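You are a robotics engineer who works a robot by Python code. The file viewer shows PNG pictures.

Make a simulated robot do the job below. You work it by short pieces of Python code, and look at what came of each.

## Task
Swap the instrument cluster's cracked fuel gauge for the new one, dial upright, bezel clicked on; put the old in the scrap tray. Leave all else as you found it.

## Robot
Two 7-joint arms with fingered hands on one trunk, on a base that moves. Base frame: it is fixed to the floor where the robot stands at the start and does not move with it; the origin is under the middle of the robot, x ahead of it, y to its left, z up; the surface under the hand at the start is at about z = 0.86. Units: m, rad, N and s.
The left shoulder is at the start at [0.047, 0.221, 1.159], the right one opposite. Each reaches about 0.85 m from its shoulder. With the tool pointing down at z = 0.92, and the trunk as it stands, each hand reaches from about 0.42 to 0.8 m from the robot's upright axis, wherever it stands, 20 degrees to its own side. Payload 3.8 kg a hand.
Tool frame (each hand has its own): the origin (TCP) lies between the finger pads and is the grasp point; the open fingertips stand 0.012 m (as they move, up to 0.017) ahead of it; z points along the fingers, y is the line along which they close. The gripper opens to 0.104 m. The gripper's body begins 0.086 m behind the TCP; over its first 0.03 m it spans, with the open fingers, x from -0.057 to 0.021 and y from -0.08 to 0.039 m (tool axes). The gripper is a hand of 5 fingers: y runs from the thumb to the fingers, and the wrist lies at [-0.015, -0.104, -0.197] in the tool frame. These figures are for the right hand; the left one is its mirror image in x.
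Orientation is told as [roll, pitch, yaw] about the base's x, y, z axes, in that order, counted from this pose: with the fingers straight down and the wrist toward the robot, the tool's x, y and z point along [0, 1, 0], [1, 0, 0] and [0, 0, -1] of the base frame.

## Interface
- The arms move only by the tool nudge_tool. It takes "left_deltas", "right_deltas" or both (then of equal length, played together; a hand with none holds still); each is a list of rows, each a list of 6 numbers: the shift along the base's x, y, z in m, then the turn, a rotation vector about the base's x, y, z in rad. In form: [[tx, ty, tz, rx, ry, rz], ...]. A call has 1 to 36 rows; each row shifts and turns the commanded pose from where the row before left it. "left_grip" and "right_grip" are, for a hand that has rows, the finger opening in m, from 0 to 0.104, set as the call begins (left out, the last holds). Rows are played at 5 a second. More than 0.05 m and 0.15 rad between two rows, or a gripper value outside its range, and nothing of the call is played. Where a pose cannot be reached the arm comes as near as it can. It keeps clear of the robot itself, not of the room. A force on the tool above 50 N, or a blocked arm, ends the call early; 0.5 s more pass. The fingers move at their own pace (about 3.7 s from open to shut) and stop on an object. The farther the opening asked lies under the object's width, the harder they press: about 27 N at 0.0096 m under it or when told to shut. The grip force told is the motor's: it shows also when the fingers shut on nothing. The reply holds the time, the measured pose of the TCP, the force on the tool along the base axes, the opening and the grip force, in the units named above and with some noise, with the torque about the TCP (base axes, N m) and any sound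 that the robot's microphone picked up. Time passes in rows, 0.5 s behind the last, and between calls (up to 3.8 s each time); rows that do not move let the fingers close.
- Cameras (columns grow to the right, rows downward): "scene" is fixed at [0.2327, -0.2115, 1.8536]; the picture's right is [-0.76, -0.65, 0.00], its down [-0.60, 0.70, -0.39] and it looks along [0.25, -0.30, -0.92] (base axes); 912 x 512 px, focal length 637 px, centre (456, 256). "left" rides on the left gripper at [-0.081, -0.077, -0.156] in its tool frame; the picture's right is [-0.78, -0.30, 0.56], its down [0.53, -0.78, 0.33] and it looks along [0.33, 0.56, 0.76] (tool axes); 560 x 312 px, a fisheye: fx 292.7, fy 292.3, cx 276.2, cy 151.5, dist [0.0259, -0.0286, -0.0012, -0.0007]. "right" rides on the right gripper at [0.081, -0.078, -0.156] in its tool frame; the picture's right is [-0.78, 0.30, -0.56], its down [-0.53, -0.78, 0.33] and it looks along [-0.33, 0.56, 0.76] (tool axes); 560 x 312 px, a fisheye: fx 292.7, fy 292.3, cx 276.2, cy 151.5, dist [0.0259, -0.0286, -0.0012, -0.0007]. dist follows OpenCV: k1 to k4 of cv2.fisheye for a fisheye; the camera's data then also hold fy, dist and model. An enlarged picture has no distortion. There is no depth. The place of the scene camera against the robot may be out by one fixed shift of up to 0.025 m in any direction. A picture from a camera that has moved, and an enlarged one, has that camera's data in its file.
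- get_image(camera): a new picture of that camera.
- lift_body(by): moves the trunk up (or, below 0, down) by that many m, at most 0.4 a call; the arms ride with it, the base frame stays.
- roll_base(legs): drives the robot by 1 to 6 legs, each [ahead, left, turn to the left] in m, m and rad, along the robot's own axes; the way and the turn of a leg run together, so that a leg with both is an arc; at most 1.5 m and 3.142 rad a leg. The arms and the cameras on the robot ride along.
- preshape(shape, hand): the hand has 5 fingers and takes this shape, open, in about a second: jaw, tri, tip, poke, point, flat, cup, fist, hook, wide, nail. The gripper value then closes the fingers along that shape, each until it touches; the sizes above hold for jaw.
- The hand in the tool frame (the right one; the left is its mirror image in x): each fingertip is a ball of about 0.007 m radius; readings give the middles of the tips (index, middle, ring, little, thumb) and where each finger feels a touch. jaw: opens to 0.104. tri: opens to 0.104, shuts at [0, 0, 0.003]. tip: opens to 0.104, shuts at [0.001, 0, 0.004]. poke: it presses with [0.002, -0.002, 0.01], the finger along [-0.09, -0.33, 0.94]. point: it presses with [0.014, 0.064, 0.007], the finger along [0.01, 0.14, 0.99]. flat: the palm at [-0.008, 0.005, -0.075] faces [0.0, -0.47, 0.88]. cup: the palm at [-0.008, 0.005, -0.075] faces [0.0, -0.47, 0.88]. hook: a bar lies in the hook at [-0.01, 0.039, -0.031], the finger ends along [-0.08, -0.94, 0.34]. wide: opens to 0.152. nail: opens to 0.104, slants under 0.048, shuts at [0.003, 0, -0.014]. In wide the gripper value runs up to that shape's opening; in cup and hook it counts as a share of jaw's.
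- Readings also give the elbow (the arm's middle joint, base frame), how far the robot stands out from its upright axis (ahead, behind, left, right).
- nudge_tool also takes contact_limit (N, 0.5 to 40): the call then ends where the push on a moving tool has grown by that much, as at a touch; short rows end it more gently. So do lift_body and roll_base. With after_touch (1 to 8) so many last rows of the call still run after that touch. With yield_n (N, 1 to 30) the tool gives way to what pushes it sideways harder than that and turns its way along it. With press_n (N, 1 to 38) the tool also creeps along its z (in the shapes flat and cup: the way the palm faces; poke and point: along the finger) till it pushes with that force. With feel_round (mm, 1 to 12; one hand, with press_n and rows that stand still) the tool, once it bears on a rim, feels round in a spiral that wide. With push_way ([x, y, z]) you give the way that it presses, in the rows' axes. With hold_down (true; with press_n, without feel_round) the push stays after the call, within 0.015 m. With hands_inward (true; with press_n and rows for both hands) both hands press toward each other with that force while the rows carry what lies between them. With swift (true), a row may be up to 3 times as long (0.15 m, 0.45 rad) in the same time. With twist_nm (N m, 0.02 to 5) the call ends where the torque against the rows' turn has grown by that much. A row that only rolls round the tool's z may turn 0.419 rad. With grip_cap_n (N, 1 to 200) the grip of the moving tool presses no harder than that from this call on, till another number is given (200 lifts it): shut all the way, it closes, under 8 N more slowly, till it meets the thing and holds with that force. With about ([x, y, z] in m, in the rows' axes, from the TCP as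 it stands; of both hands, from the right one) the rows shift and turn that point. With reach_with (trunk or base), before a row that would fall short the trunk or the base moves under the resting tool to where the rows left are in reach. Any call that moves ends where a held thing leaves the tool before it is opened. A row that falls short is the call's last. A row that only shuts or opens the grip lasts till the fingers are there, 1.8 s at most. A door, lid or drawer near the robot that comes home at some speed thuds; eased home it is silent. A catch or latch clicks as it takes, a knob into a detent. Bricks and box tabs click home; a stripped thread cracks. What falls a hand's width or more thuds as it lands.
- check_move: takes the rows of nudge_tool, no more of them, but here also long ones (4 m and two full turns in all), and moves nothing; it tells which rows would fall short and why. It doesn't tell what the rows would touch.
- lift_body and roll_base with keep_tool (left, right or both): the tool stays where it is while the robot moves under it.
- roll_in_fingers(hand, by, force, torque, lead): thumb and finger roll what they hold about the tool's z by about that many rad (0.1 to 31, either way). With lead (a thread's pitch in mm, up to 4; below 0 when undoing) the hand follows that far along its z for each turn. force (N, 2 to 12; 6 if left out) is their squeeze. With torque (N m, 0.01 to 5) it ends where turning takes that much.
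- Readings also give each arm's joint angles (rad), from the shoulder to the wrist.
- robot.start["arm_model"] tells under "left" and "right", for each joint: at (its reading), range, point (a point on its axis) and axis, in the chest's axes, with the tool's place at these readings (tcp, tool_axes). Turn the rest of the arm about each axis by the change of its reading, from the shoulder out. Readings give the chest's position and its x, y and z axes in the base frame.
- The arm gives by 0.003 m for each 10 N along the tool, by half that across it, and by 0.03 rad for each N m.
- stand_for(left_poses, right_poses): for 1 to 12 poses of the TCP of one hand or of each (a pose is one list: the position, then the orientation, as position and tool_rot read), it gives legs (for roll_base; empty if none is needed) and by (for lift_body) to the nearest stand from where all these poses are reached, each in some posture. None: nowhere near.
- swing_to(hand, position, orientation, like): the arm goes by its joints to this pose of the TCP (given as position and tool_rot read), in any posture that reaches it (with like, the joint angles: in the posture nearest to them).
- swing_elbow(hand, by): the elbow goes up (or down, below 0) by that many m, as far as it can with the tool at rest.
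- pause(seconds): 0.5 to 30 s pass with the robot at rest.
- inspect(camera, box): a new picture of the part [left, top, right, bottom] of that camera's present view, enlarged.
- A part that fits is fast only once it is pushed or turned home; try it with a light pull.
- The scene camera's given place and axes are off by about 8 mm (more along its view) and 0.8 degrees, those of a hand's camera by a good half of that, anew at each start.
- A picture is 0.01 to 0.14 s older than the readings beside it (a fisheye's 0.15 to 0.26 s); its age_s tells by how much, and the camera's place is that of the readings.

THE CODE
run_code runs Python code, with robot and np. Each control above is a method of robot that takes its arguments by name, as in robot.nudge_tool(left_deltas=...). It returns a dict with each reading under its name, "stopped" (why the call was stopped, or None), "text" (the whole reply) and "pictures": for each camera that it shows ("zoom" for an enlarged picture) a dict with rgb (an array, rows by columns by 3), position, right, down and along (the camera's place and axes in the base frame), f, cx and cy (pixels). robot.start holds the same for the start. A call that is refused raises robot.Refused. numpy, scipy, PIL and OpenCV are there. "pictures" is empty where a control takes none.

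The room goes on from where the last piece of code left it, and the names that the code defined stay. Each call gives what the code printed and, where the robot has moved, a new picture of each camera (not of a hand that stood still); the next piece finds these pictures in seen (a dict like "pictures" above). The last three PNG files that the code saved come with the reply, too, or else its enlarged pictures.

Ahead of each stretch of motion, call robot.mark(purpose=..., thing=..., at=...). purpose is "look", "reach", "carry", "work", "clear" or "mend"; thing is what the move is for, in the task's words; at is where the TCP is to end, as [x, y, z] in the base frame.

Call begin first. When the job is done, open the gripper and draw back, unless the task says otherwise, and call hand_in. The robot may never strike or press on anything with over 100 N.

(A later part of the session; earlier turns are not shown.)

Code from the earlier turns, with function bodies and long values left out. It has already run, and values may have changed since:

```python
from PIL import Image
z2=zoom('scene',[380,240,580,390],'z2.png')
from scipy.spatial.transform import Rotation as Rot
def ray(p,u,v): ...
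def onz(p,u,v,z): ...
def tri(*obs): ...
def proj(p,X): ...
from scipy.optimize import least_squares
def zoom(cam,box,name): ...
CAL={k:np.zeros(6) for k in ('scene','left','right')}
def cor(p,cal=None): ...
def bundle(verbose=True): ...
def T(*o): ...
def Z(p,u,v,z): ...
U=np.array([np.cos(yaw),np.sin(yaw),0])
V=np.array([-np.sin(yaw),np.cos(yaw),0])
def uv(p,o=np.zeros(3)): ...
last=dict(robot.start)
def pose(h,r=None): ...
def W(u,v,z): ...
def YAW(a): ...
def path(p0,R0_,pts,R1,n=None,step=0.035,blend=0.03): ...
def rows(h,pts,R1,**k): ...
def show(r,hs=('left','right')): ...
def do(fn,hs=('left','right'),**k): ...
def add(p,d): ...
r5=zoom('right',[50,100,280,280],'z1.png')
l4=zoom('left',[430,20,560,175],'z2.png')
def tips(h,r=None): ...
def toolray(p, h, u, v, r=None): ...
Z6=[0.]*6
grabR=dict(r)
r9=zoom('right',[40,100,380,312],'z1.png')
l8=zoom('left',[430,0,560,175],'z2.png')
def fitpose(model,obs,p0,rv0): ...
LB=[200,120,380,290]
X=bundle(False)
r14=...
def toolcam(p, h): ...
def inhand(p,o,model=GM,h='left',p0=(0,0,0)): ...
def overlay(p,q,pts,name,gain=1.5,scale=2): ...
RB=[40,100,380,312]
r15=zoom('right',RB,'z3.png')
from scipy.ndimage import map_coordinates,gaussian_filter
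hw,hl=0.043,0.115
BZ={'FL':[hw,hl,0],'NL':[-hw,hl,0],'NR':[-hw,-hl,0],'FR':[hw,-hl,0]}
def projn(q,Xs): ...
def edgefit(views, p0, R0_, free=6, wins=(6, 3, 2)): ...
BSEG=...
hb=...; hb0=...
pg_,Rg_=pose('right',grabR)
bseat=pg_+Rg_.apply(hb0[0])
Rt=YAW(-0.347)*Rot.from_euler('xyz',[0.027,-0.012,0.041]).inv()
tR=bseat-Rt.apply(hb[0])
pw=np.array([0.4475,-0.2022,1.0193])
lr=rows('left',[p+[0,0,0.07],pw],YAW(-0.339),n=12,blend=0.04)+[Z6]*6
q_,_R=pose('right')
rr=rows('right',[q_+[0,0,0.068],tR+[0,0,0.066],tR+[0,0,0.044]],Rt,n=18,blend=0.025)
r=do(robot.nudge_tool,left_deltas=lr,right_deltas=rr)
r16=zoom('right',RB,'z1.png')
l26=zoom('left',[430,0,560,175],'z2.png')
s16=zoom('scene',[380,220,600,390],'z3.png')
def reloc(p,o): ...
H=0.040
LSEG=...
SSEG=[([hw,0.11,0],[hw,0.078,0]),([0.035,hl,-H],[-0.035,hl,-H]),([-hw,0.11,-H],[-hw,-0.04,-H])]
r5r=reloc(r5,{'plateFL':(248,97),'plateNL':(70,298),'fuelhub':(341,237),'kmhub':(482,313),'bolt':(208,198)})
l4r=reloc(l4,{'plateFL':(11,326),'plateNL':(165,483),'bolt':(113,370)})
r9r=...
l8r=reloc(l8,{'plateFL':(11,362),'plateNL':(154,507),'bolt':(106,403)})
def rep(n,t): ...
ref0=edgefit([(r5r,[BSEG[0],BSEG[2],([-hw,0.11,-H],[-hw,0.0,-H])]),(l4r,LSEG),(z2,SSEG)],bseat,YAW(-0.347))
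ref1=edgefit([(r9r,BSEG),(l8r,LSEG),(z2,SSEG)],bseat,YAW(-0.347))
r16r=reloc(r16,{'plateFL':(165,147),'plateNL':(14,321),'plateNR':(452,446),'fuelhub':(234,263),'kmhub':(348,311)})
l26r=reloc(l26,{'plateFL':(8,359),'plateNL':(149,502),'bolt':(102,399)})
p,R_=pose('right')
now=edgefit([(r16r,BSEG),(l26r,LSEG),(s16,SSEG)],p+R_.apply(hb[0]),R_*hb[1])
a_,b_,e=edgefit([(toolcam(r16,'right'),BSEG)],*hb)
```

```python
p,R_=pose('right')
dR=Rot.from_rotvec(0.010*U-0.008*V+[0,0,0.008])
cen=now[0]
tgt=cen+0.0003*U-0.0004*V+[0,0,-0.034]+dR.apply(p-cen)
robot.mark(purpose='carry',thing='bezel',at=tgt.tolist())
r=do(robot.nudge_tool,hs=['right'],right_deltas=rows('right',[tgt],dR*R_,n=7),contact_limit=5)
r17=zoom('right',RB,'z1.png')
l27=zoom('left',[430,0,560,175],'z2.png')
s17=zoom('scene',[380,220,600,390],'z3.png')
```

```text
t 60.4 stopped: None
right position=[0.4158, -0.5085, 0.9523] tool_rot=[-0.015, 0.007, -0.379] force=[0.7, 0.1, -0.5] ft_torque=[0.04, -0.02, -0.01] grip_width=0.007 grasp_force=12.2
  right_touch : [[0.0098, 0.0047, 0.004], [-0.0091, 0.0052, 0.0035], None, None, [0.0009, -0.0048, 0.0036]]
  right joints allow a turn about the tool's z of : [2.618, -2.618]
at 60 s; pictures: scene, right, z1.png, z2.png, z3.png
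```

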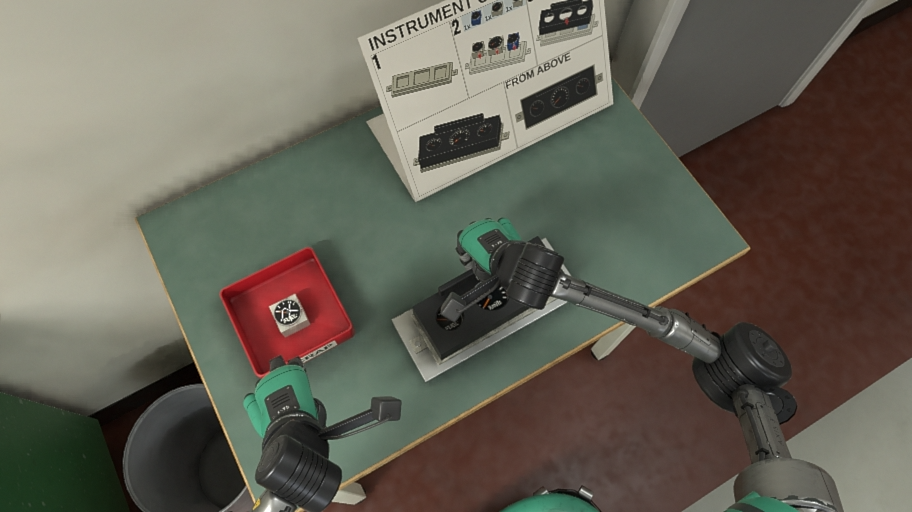

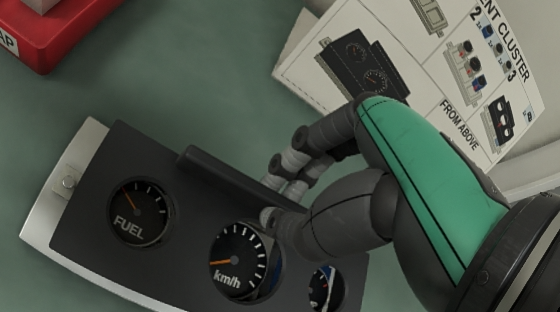

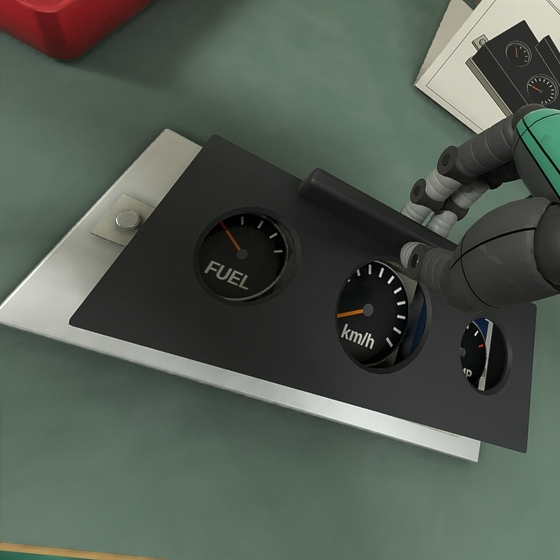

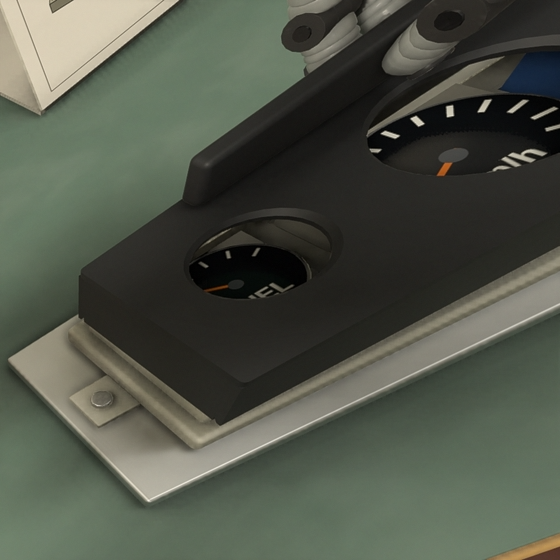

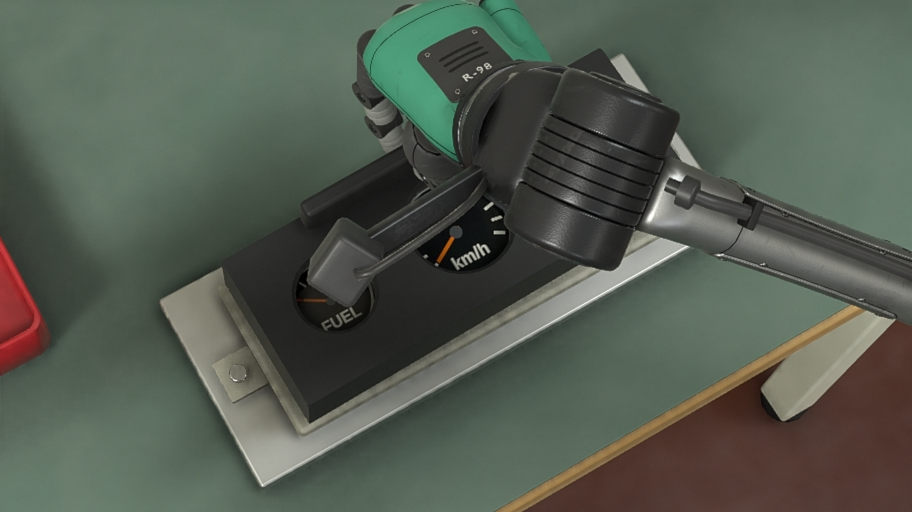

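```python
r17r=reloc(r17,{'plateFL':(166,128),'plateNR':(479,460),'fuelhub':(243,254),'kmhub':(368,310),'bolt':(127,219)})
def lre(p): 
    w=dict(l26r);w['rgb']=p['rgb'];return w
n0=fitpose(BZ,[('FL',r17r,213,133),('NL',r17r,67,325),('NR',r17r,527,452),('FR',r17r,536,306),('FL',s17,221,259),('FR',s17,600,47)],cen,[0,0,-0.347]);rep('corners',n0)
now=edgefit([(r17r,BSEG),(lre(l27),LSEG),(s17,SSEG)],n0[0],n0[1]);rep('now',now)
a_,b_,e=edgefit([(toolcam(r17,'right'),BSEG)],*hb,wins=(9,5,2));print(a_,b_.as_euler('xyz'),e)
print(last['right_fingertips'])
```

```text
reloc [ 0.0007 -0.0004  0.0024 -0.0016  0.0008 -0.0017] 6.5
corners [ 0.5221 -0.3418  0.9415] [0.0079 0.0102 0.0257] [0.0004 0.0007 0.0001 0.0012 0.001  0.0012]
now [ 0.5216 -0.3417  0.9414] [ 0.0008 -0.0186  0.0249] [0.8816 0.5018 0.1204 0.3729 0.1207 0.6277 0.492  0.7487 0.1314 0.9973 0.2451]
[-0.0411 -0.0024 -0.0134] [ 0.0226 -0.0098  0.0546] [0.0146 0.0038 0.0017 0.0039]
[[0.009, 0.0093, 0.0038], [-0.0092, 0.0095, 0.0032], [-0.0254, -0.0048, -0.0647], [-0.037, -0.0055, -0.0699], [0.0001, -0.0095, 0.0031]]
at 60 s; pictures: none, as the robot has not moved
```

```python
r=do(robot.pause,hs=['right'],seconds=0.5)
r18=zoom('right',RB,'z1.png')
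l28=zoom('left',[430,0,560,175],'z2.png')
s18=zoom('scene',[380,220,600,390],'z3.png')
a_,b_,e=edgefit([(toolcam(r18,'right'),BSEG)],*hb,wins=(9,5,2));print(a_,b_.as_euler('xyz'),e)
w=dict(r17r);w['rgb']=r18['rgb']
now=edgefit([(w,BSEG),(lre(l28),LSEG),(s18,SSEG)],now[0],YAW(-0.335),wins=(8,4,2));rep('now',now)
```

```text
t 60.9 stopped: None
right position=[0.4156, -0.5085, 0.9524] tool_rot=[-0.014, 0.007, -0.379] force=[-0.4, 0.4, -1.1] ft_torque=[-0.01, -0.02, -0.01] grip_width=0.007 grasp_force=11.7
  left_mean force : [0.16, 0.3, 0.0]
  right_mean force : [-0.08, -0.13, -0.74]
  right_touch : [[0.0088, 0.0043, 0.0037], [-0.0089, 0.0062, 0.0027], None, None, [-0.0002, -0.0052, 0.0026]]
[-0.0411 -0.0024 -0.0134] [ 0.0232 -0.0099  0.0545] [0.0095 0.0231 0.0034 0.0156]
now [ 0.5215 -0.3409  0.9409] [-0.0074 -0.0082  0.0239] [2.0759 0.357  1.6041 0.1252 0.2863 0.2354 0.3771 0.7195 0.009  0.7122 0.1255]
at 61 s; pictures: scene, z1.png, z2.png, z3.png
```

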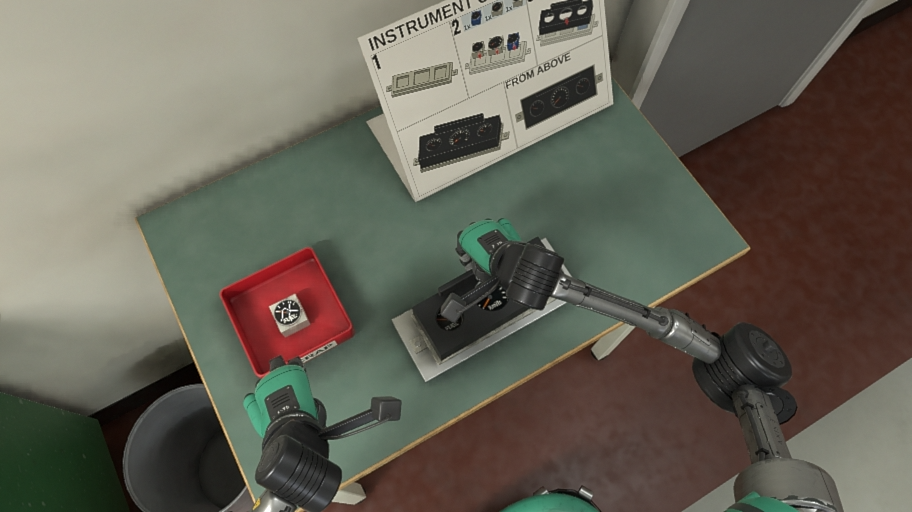

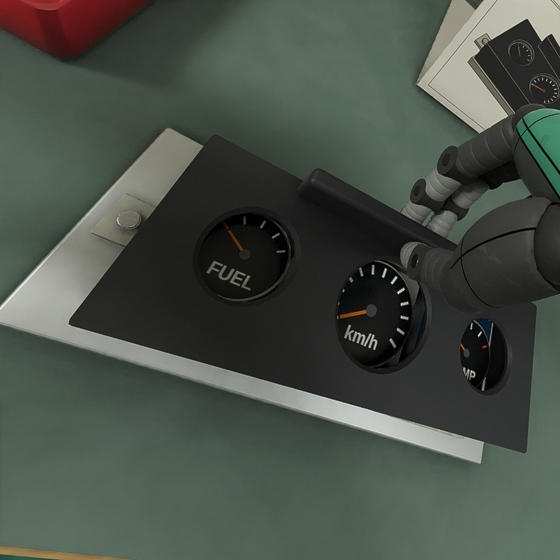

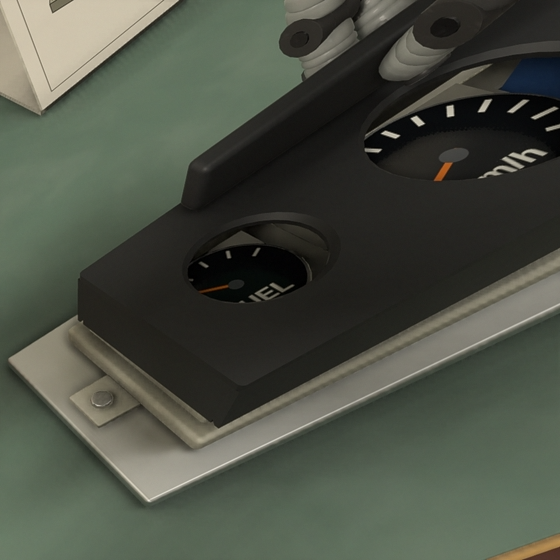

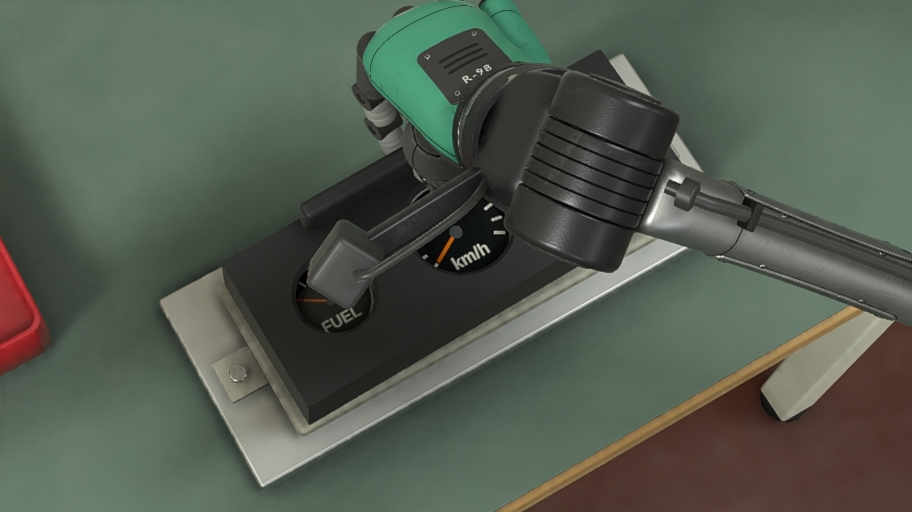

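```python
r18r=reloc(r18,{'plateFL':(167,127),'plateNR':(482,462),'fuelhub':(245,254),'kmhub':(372,311),'bolt':(128,218),'temphub':(466,353)})
now=edgefit([(r18r,BSEG),(lre(l28),LSEG),(s18,SSEG)],now[0],now[1],wins=(5,3,2));rep('now',now)
p,R_=pose('right');cen=now[0]
dy=(YAW(-0.347).inv()*now[1]).as_euler('xyz')[2]-0.0015
dR=YAW(-dy)
want=W(0.5225,-0.3405,cen[2]-0.001)
assert np.linalg.norm(want-cen)<0.004 and abs(dy)<0.035
tgt=want+dR.apply(p-cen)
robot.mark(purpose='work',thing='bezel',at=(tgt+[0,0,-0.013]).tolist())
r=do(robot.nudge_tool,hs=['right'],right_deltas=rows('right',[tgt],dR*R_,n=3)+[[0,0,-0.0016,0,0,0]]*11,contact_limit=7)
r19=zoom('right',RB,'z1.png')
l29=zoom('left',[430,0,560,175],'z2.png')
s19=zoom('scene',[380,220,600,390],'z3.png')
```

```text
reloc [ 0.0013  0.0002 -0.     -0.0012  0.0013  0.0003] 7.9
now [ 0.5219 -0.3413  0.9392] [ 0.0067 -0.0069  0.0262] [0.2552 0.3928 0.3775 0.1224 0.1169 0.7422 0.3723 0.7474 0.0021 0.3721 0.2335]
t 64.4 stopped: stopped in row 14 (right hand): the force on the tool changed by as much as was asked; the commanded pose now lies on the row's line, as far along as the tool got
right position=[0.4153, -0.5105, 0.9389] tool_rot=[-0.011, -0.002, -0.405] force=[1.1, 0.8, 1.9] ft_torque=[0.0, -0.02, 0.0] grip_width=0.0071 grasp_force=12.7
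  right_touch : [[0.0091, 0.0037, 0.0045], [-0.0087, 0.0049, 0.0031], None, None, [0.0012, -0.0057, 0.0035]]
  right joints allow a turn about the tool's z of : [0.698, -2.618]
  heard : snap
  stopped in row 14 (right hand) : the force on the tool changed by as much as was asked; the commanded pose now lies on the row's line, as far along as the tool got
at 64 s; pictures: scene, right, z1.png, z2.png, z3.png
```

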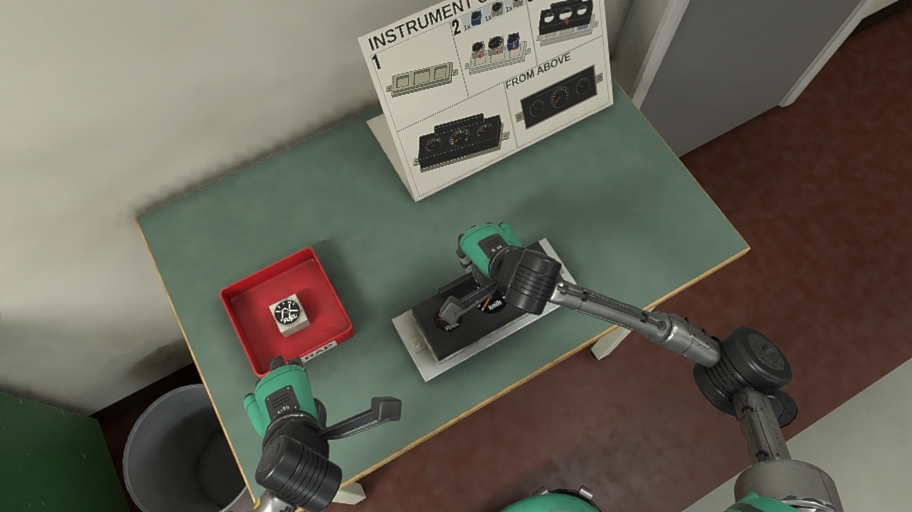

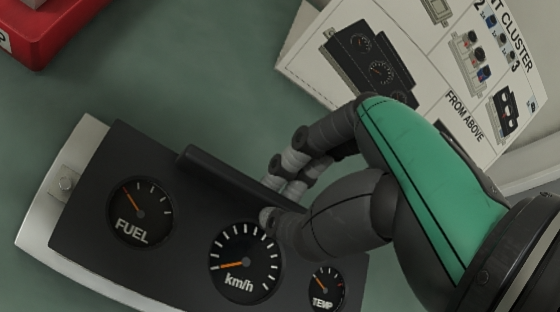

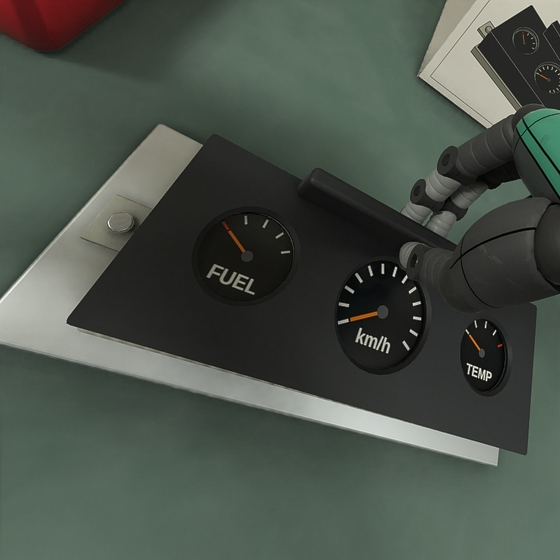

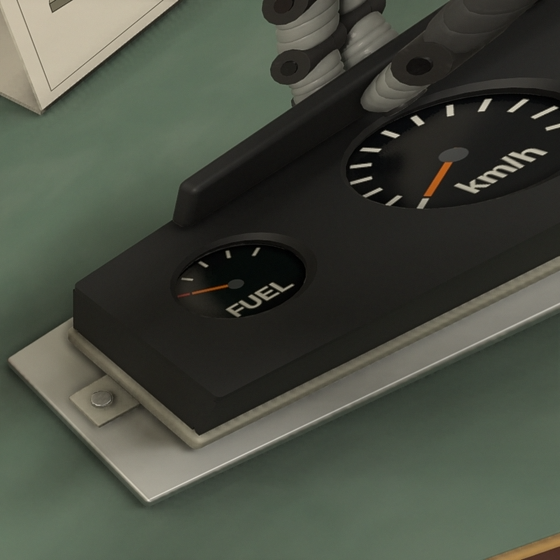

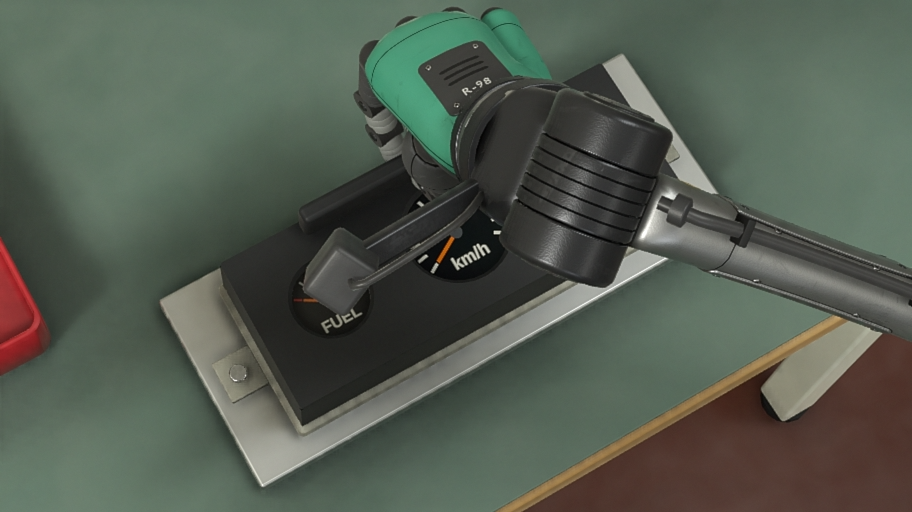

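```python
rep('start',edgefit([(l4r,LSEG),(z2,SSEG)],ref0[0],ref0[1]))
rep('now',edgefit([(lre(l29),LSEG),(s19,SSEG)],ref0[0],ref0[1]))
p,_R=pose('right')
robot.mark(purpose='work',thing='bezel',at=(p+[0,0,0.0015]).tolist())
r=do(robot.nudge_tool,hs=['right'],right_deltas=[[0,0,0.0005,0,0,0]]*3+[Z6]*3)
l30=zoom('left',[430,0,560,175],'z2.png')
s20=zoom('scene',[380,220,600,390],'z3.png')
rep('pulled',edgefit([(lre(l30),LSEG),(s20,SSEG)],ref0[0],ref0[1]))
```

```text
start [ 0.5228 -0.34    0.927 ] [-0.0014  0.0082  0.0025] [0.1234 0.2494 0.3788 0.2522 0.1211 0.0073 0.1239]
now [ 0.5224 -0.3395  0.9291] [-0.0091 -0.0029 -0.0016] [0.1291 0.2577 0.3701 0.3686 0.126  0.008  0.4929]
t 65.6 stopped: None
right position=[0.4151, -0.5106, 0.9391] tool_rot=[-0.019, 0.003, -0.404] force=[2.2, 2.0, 0.0] ft_torque=[0.0, -0.04, -0.01] grip_width=0.007 grasp_force=11.2
  left_mean force : [0.02, 0.29, -0.22]
  right_mean force : [2.74, 1.56, -0.61]
  right_touch : [[0.0088, 0.0053, 0.0044], [-0.0078, 0.0042, 0.004], None, None, [0.0015, -0.0048, 0.0035]]
  right joints allow a turn about the tool's z of : [0.698, -2.618]
pulled [ 0.5229 -0.3406  0.9268] [0.0118 0.0069 0.0022] [0.2531 0.5032 0.1241 0.1164 0.1173 0.3751 0.1255]
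at 66 s; pictures: scene, z2.png, z3.png
```

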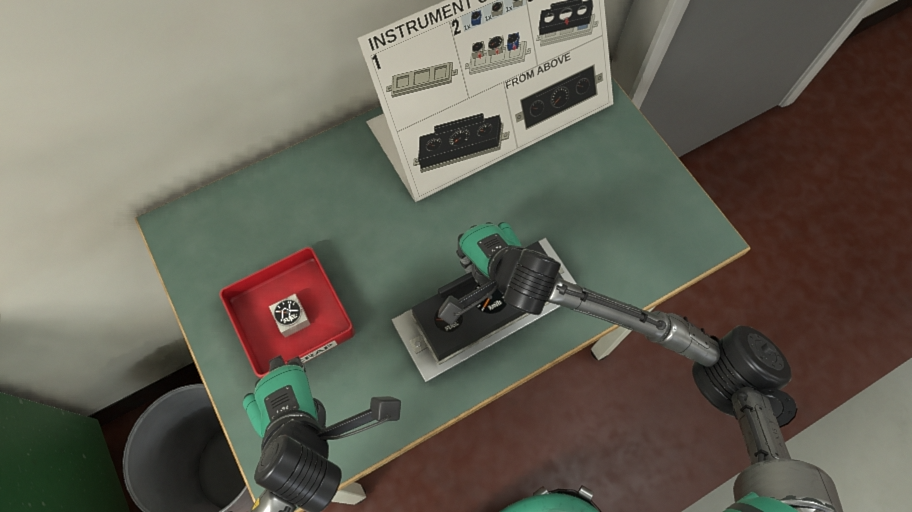

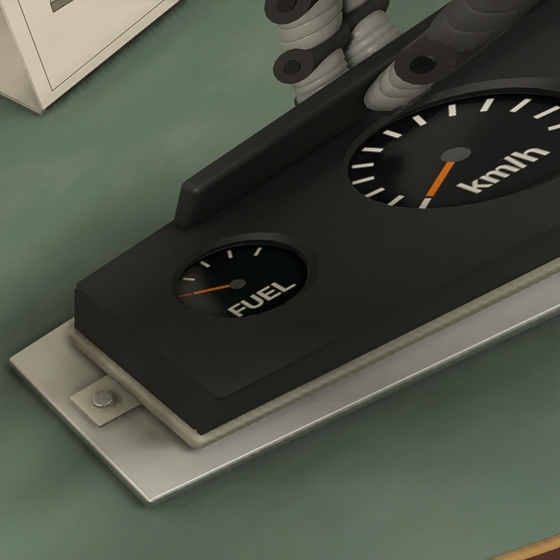

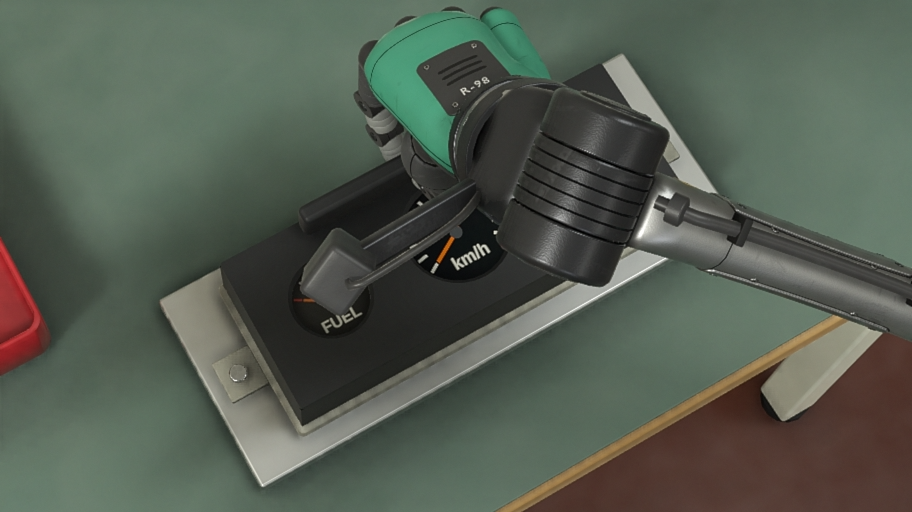

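```python
p,_R=pose('right')
robot.mark(purpose='work',thing='bezel',at=(p+[0,0,0.0015]).tolist())
r=do(robot.nudge_tool,hs=['right'],right_deltas=[[0.00015,0.0001,0.0005,0,0,0]]*3+[Z6]*3)
l31=zoom('left',[430,0,560,175],'z2.png')
s21=zoom('scene',[380,220,600,390],'z3.png')
rep('pulled',edgefit([(lre(l31),LSEG),(s21,SSEG)],ref0[0],ref0[1]))
```

```text
t 66.9 stopped: None
right position=[0.4151, -0.5106, 0.94] tool_rot=[-0.021, 0.003, -0.405] force=[1.5, -0.3, -4.5] ft_torque=[-0.02, -0.02, 0.03] grip_width=0.0065 grasp_force=11.3
  left_mean force : [-0.32, -0.33, 0.34]
  right_mean force : [1.94, -0.45, -4.25]
  right_touch : [[0.0087, 0.005, 0.0045], [-0.008, 0.0062, 0.0047], None, None, [0.0006, -0.0046, 0.0027]]
  right joints allow a turn about the tool's z of : [0.698, -2.618]
pulled [ 0.5228 -0.3402  0.9269] [ 0.0049  0.011  -0.0003] [0.1222 0.2542 0.2496 0.1332 0.118  0.1329 0.2531]
at 67 s; pictures: scene, z2.png, z3.png
```

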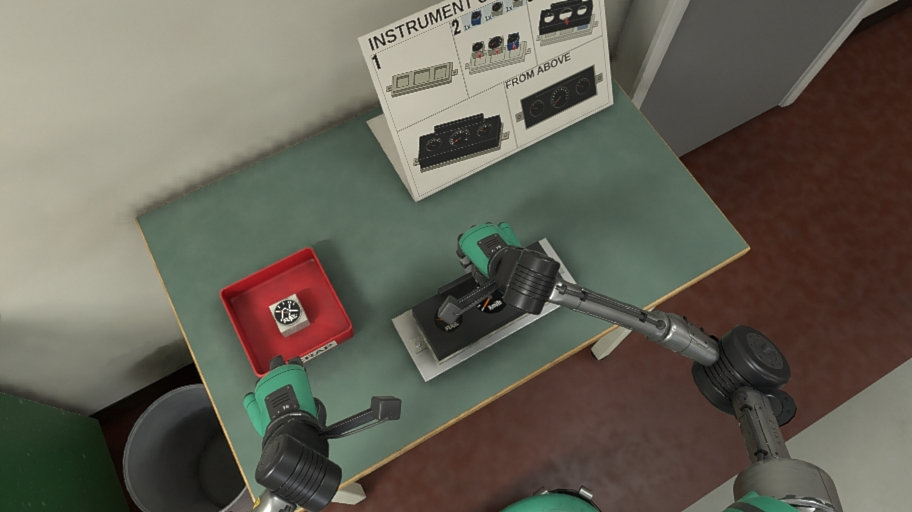

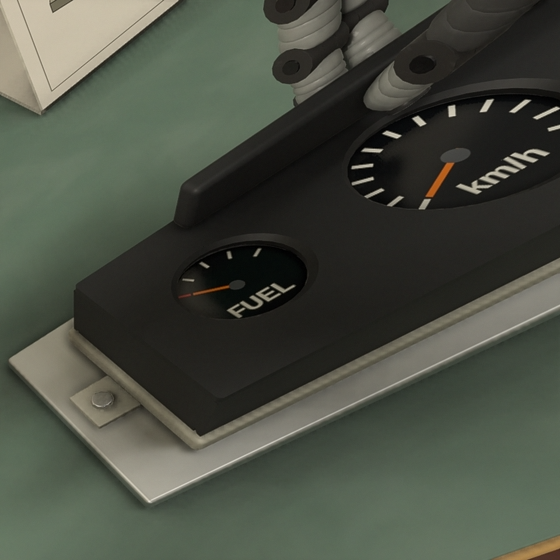

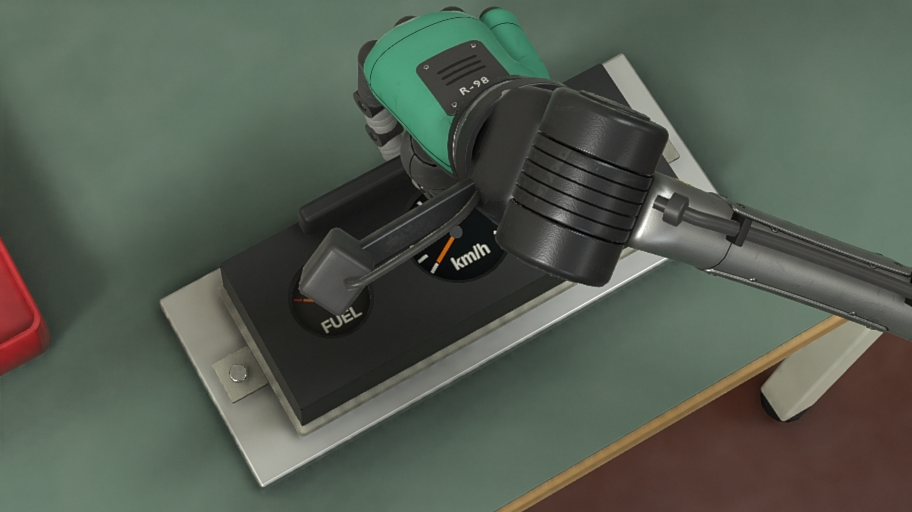

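```python
p,R_=pose('right');away=W(0.50,-0.47,1.05)
robot.mark(purpose='clear',thing='bezel',at=away.tolist())
r=do(robot.nudge_tool,hs=['right'],right_deltas=[Z6],right_grip=0.028)
if r['right_grip_width']>0.02 and 'heard' not in r:
    r=do(robot.nudge_tool,hs=['right'],right_deltas=rows('right',[p+[0,0,0.07],away],YAW(-0.347),n=10,blend=0.035),right_grip=0.066)
f1=zoom('scene',[380,240,580,390],'z1.png')
f2=zoom('left',[430,0,560,175],'z2.png')
f3=zoom('scene',[205,240,375,390],'z3.png')
rep('start',edgefit([(l4r,LSEG),(z2,SSEG)],ref0[0],ref0[1]))
rep('end',edgefit([(lre(f2),LSEG),(f1,SSEG)],ref0[0],ref0[1]))
```

```text
t 69.5 stopped: None
right position=[0.4153, -0.5101, 0.9399] tool_rot=[-0.019, 0.003, -0.405] force=[0.8, 0.1, -0.8] ft_torque=[0.01, -0.01, -0.01] grip_width=0.0285 grasp_force=0.0
  left_mean force : [0.1, -0.14, -0.1]
  right_mean force : [0.33, -0.3, -0.69]
  right joints allow a turn about the tool's z of : [0.698, -2.618]
t 71.7 stopped: None
right position=[0.3131, -0.608, 1.0513] tool_rot=[0.0, -0.002, -0.343] force=[-0.7, 0.8, 0.6] ft_torque=[0.02, -0.01, 0.0] grip_width=0.064 grasp_force=0.1
  right joints allow a turn about the tool's z of : [2.618, -3.316]
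start [ 0.5228 -0.34    0.927 ] [-0.0014  0.0082  0.0025] [0.1234 0.2494 0.3788 0.2522 0.1211 0.0073 0.1239]
end [ 0.5225 -0.3396  0.9287] [-0.0092 -0.0002 -0.0024] [0.1244 0.1268 0.5033 0.3744 0.1399 0.0013 0.6292]
at 72 s; pictures: scene, right, z1.png, z2.png, z3.png
```

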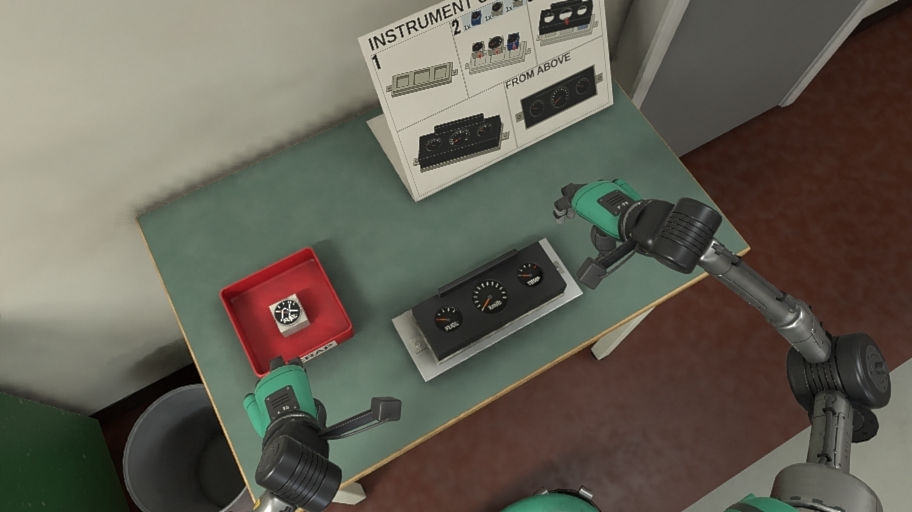

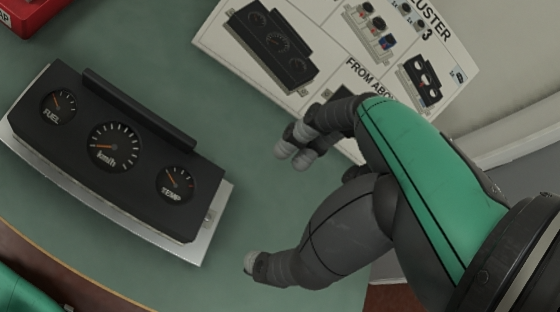

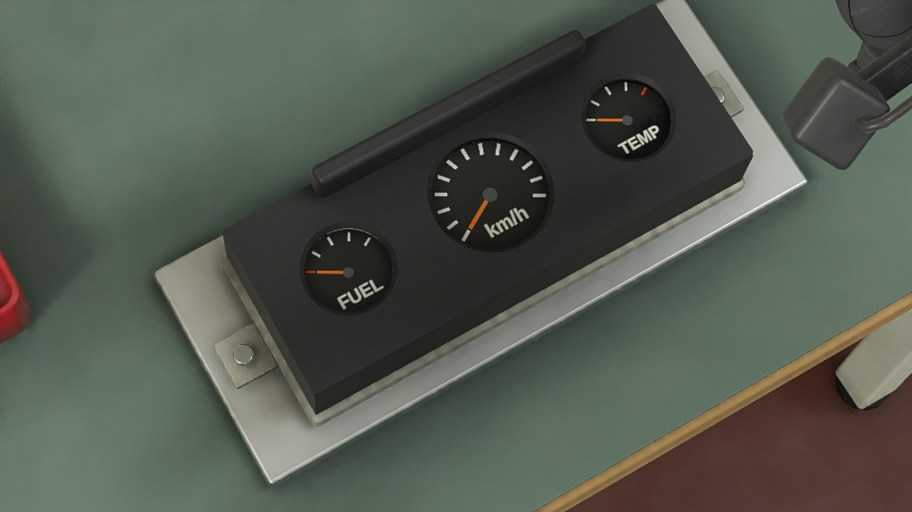

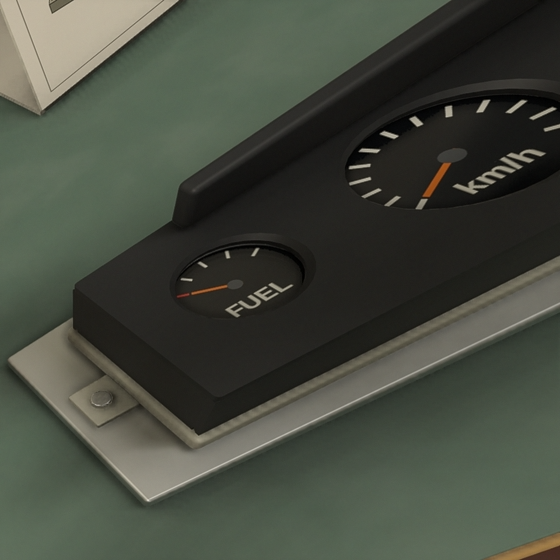

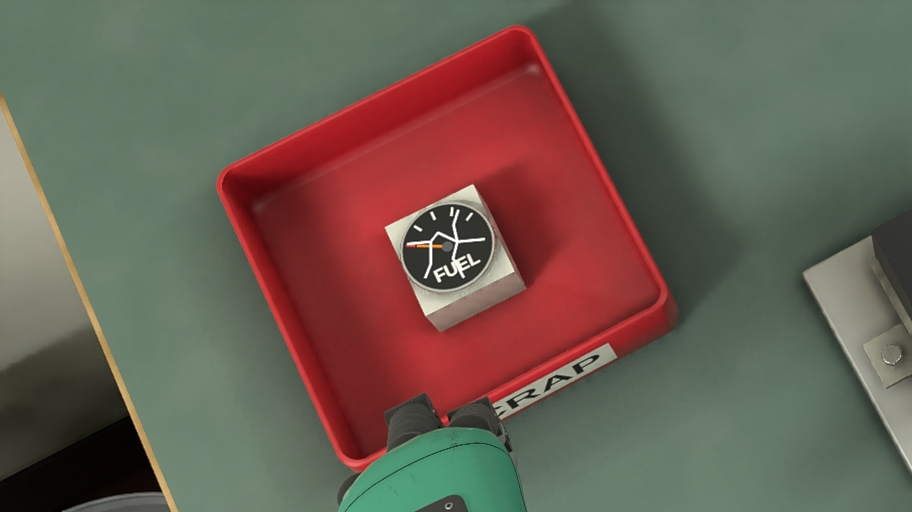

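```python
f4=zoom('right',[120,130,250,275],'z1.png')
Image.fromarray(np.clip(np.abs(f1['rgb'].astype(int)-z2['rgb'].astype(int))*3,0,255).astype(np.uint8)).save('z2.png')
```

```text
at 72 s; pictures: z1.png, z2.png
```

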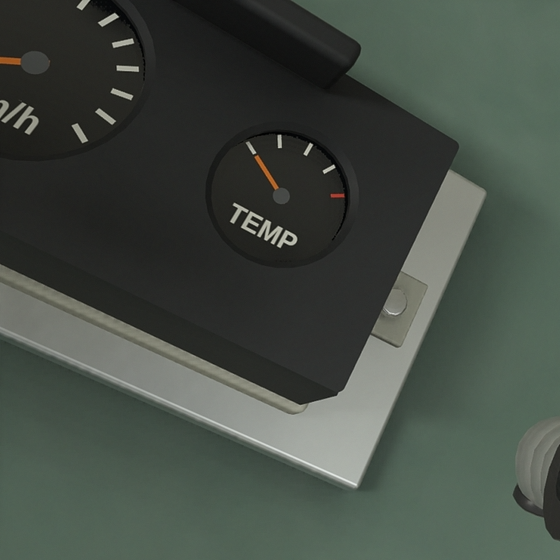

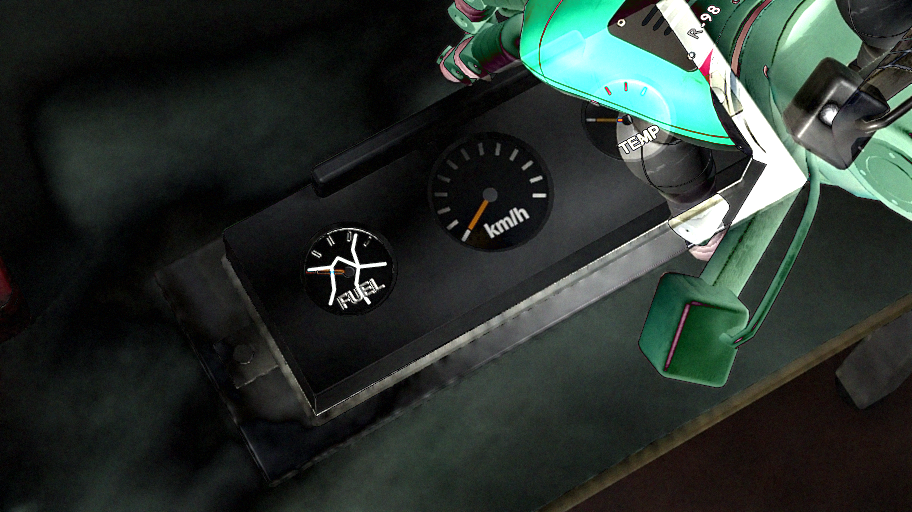

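Request:
hand_in()

```text
Handed in.
```

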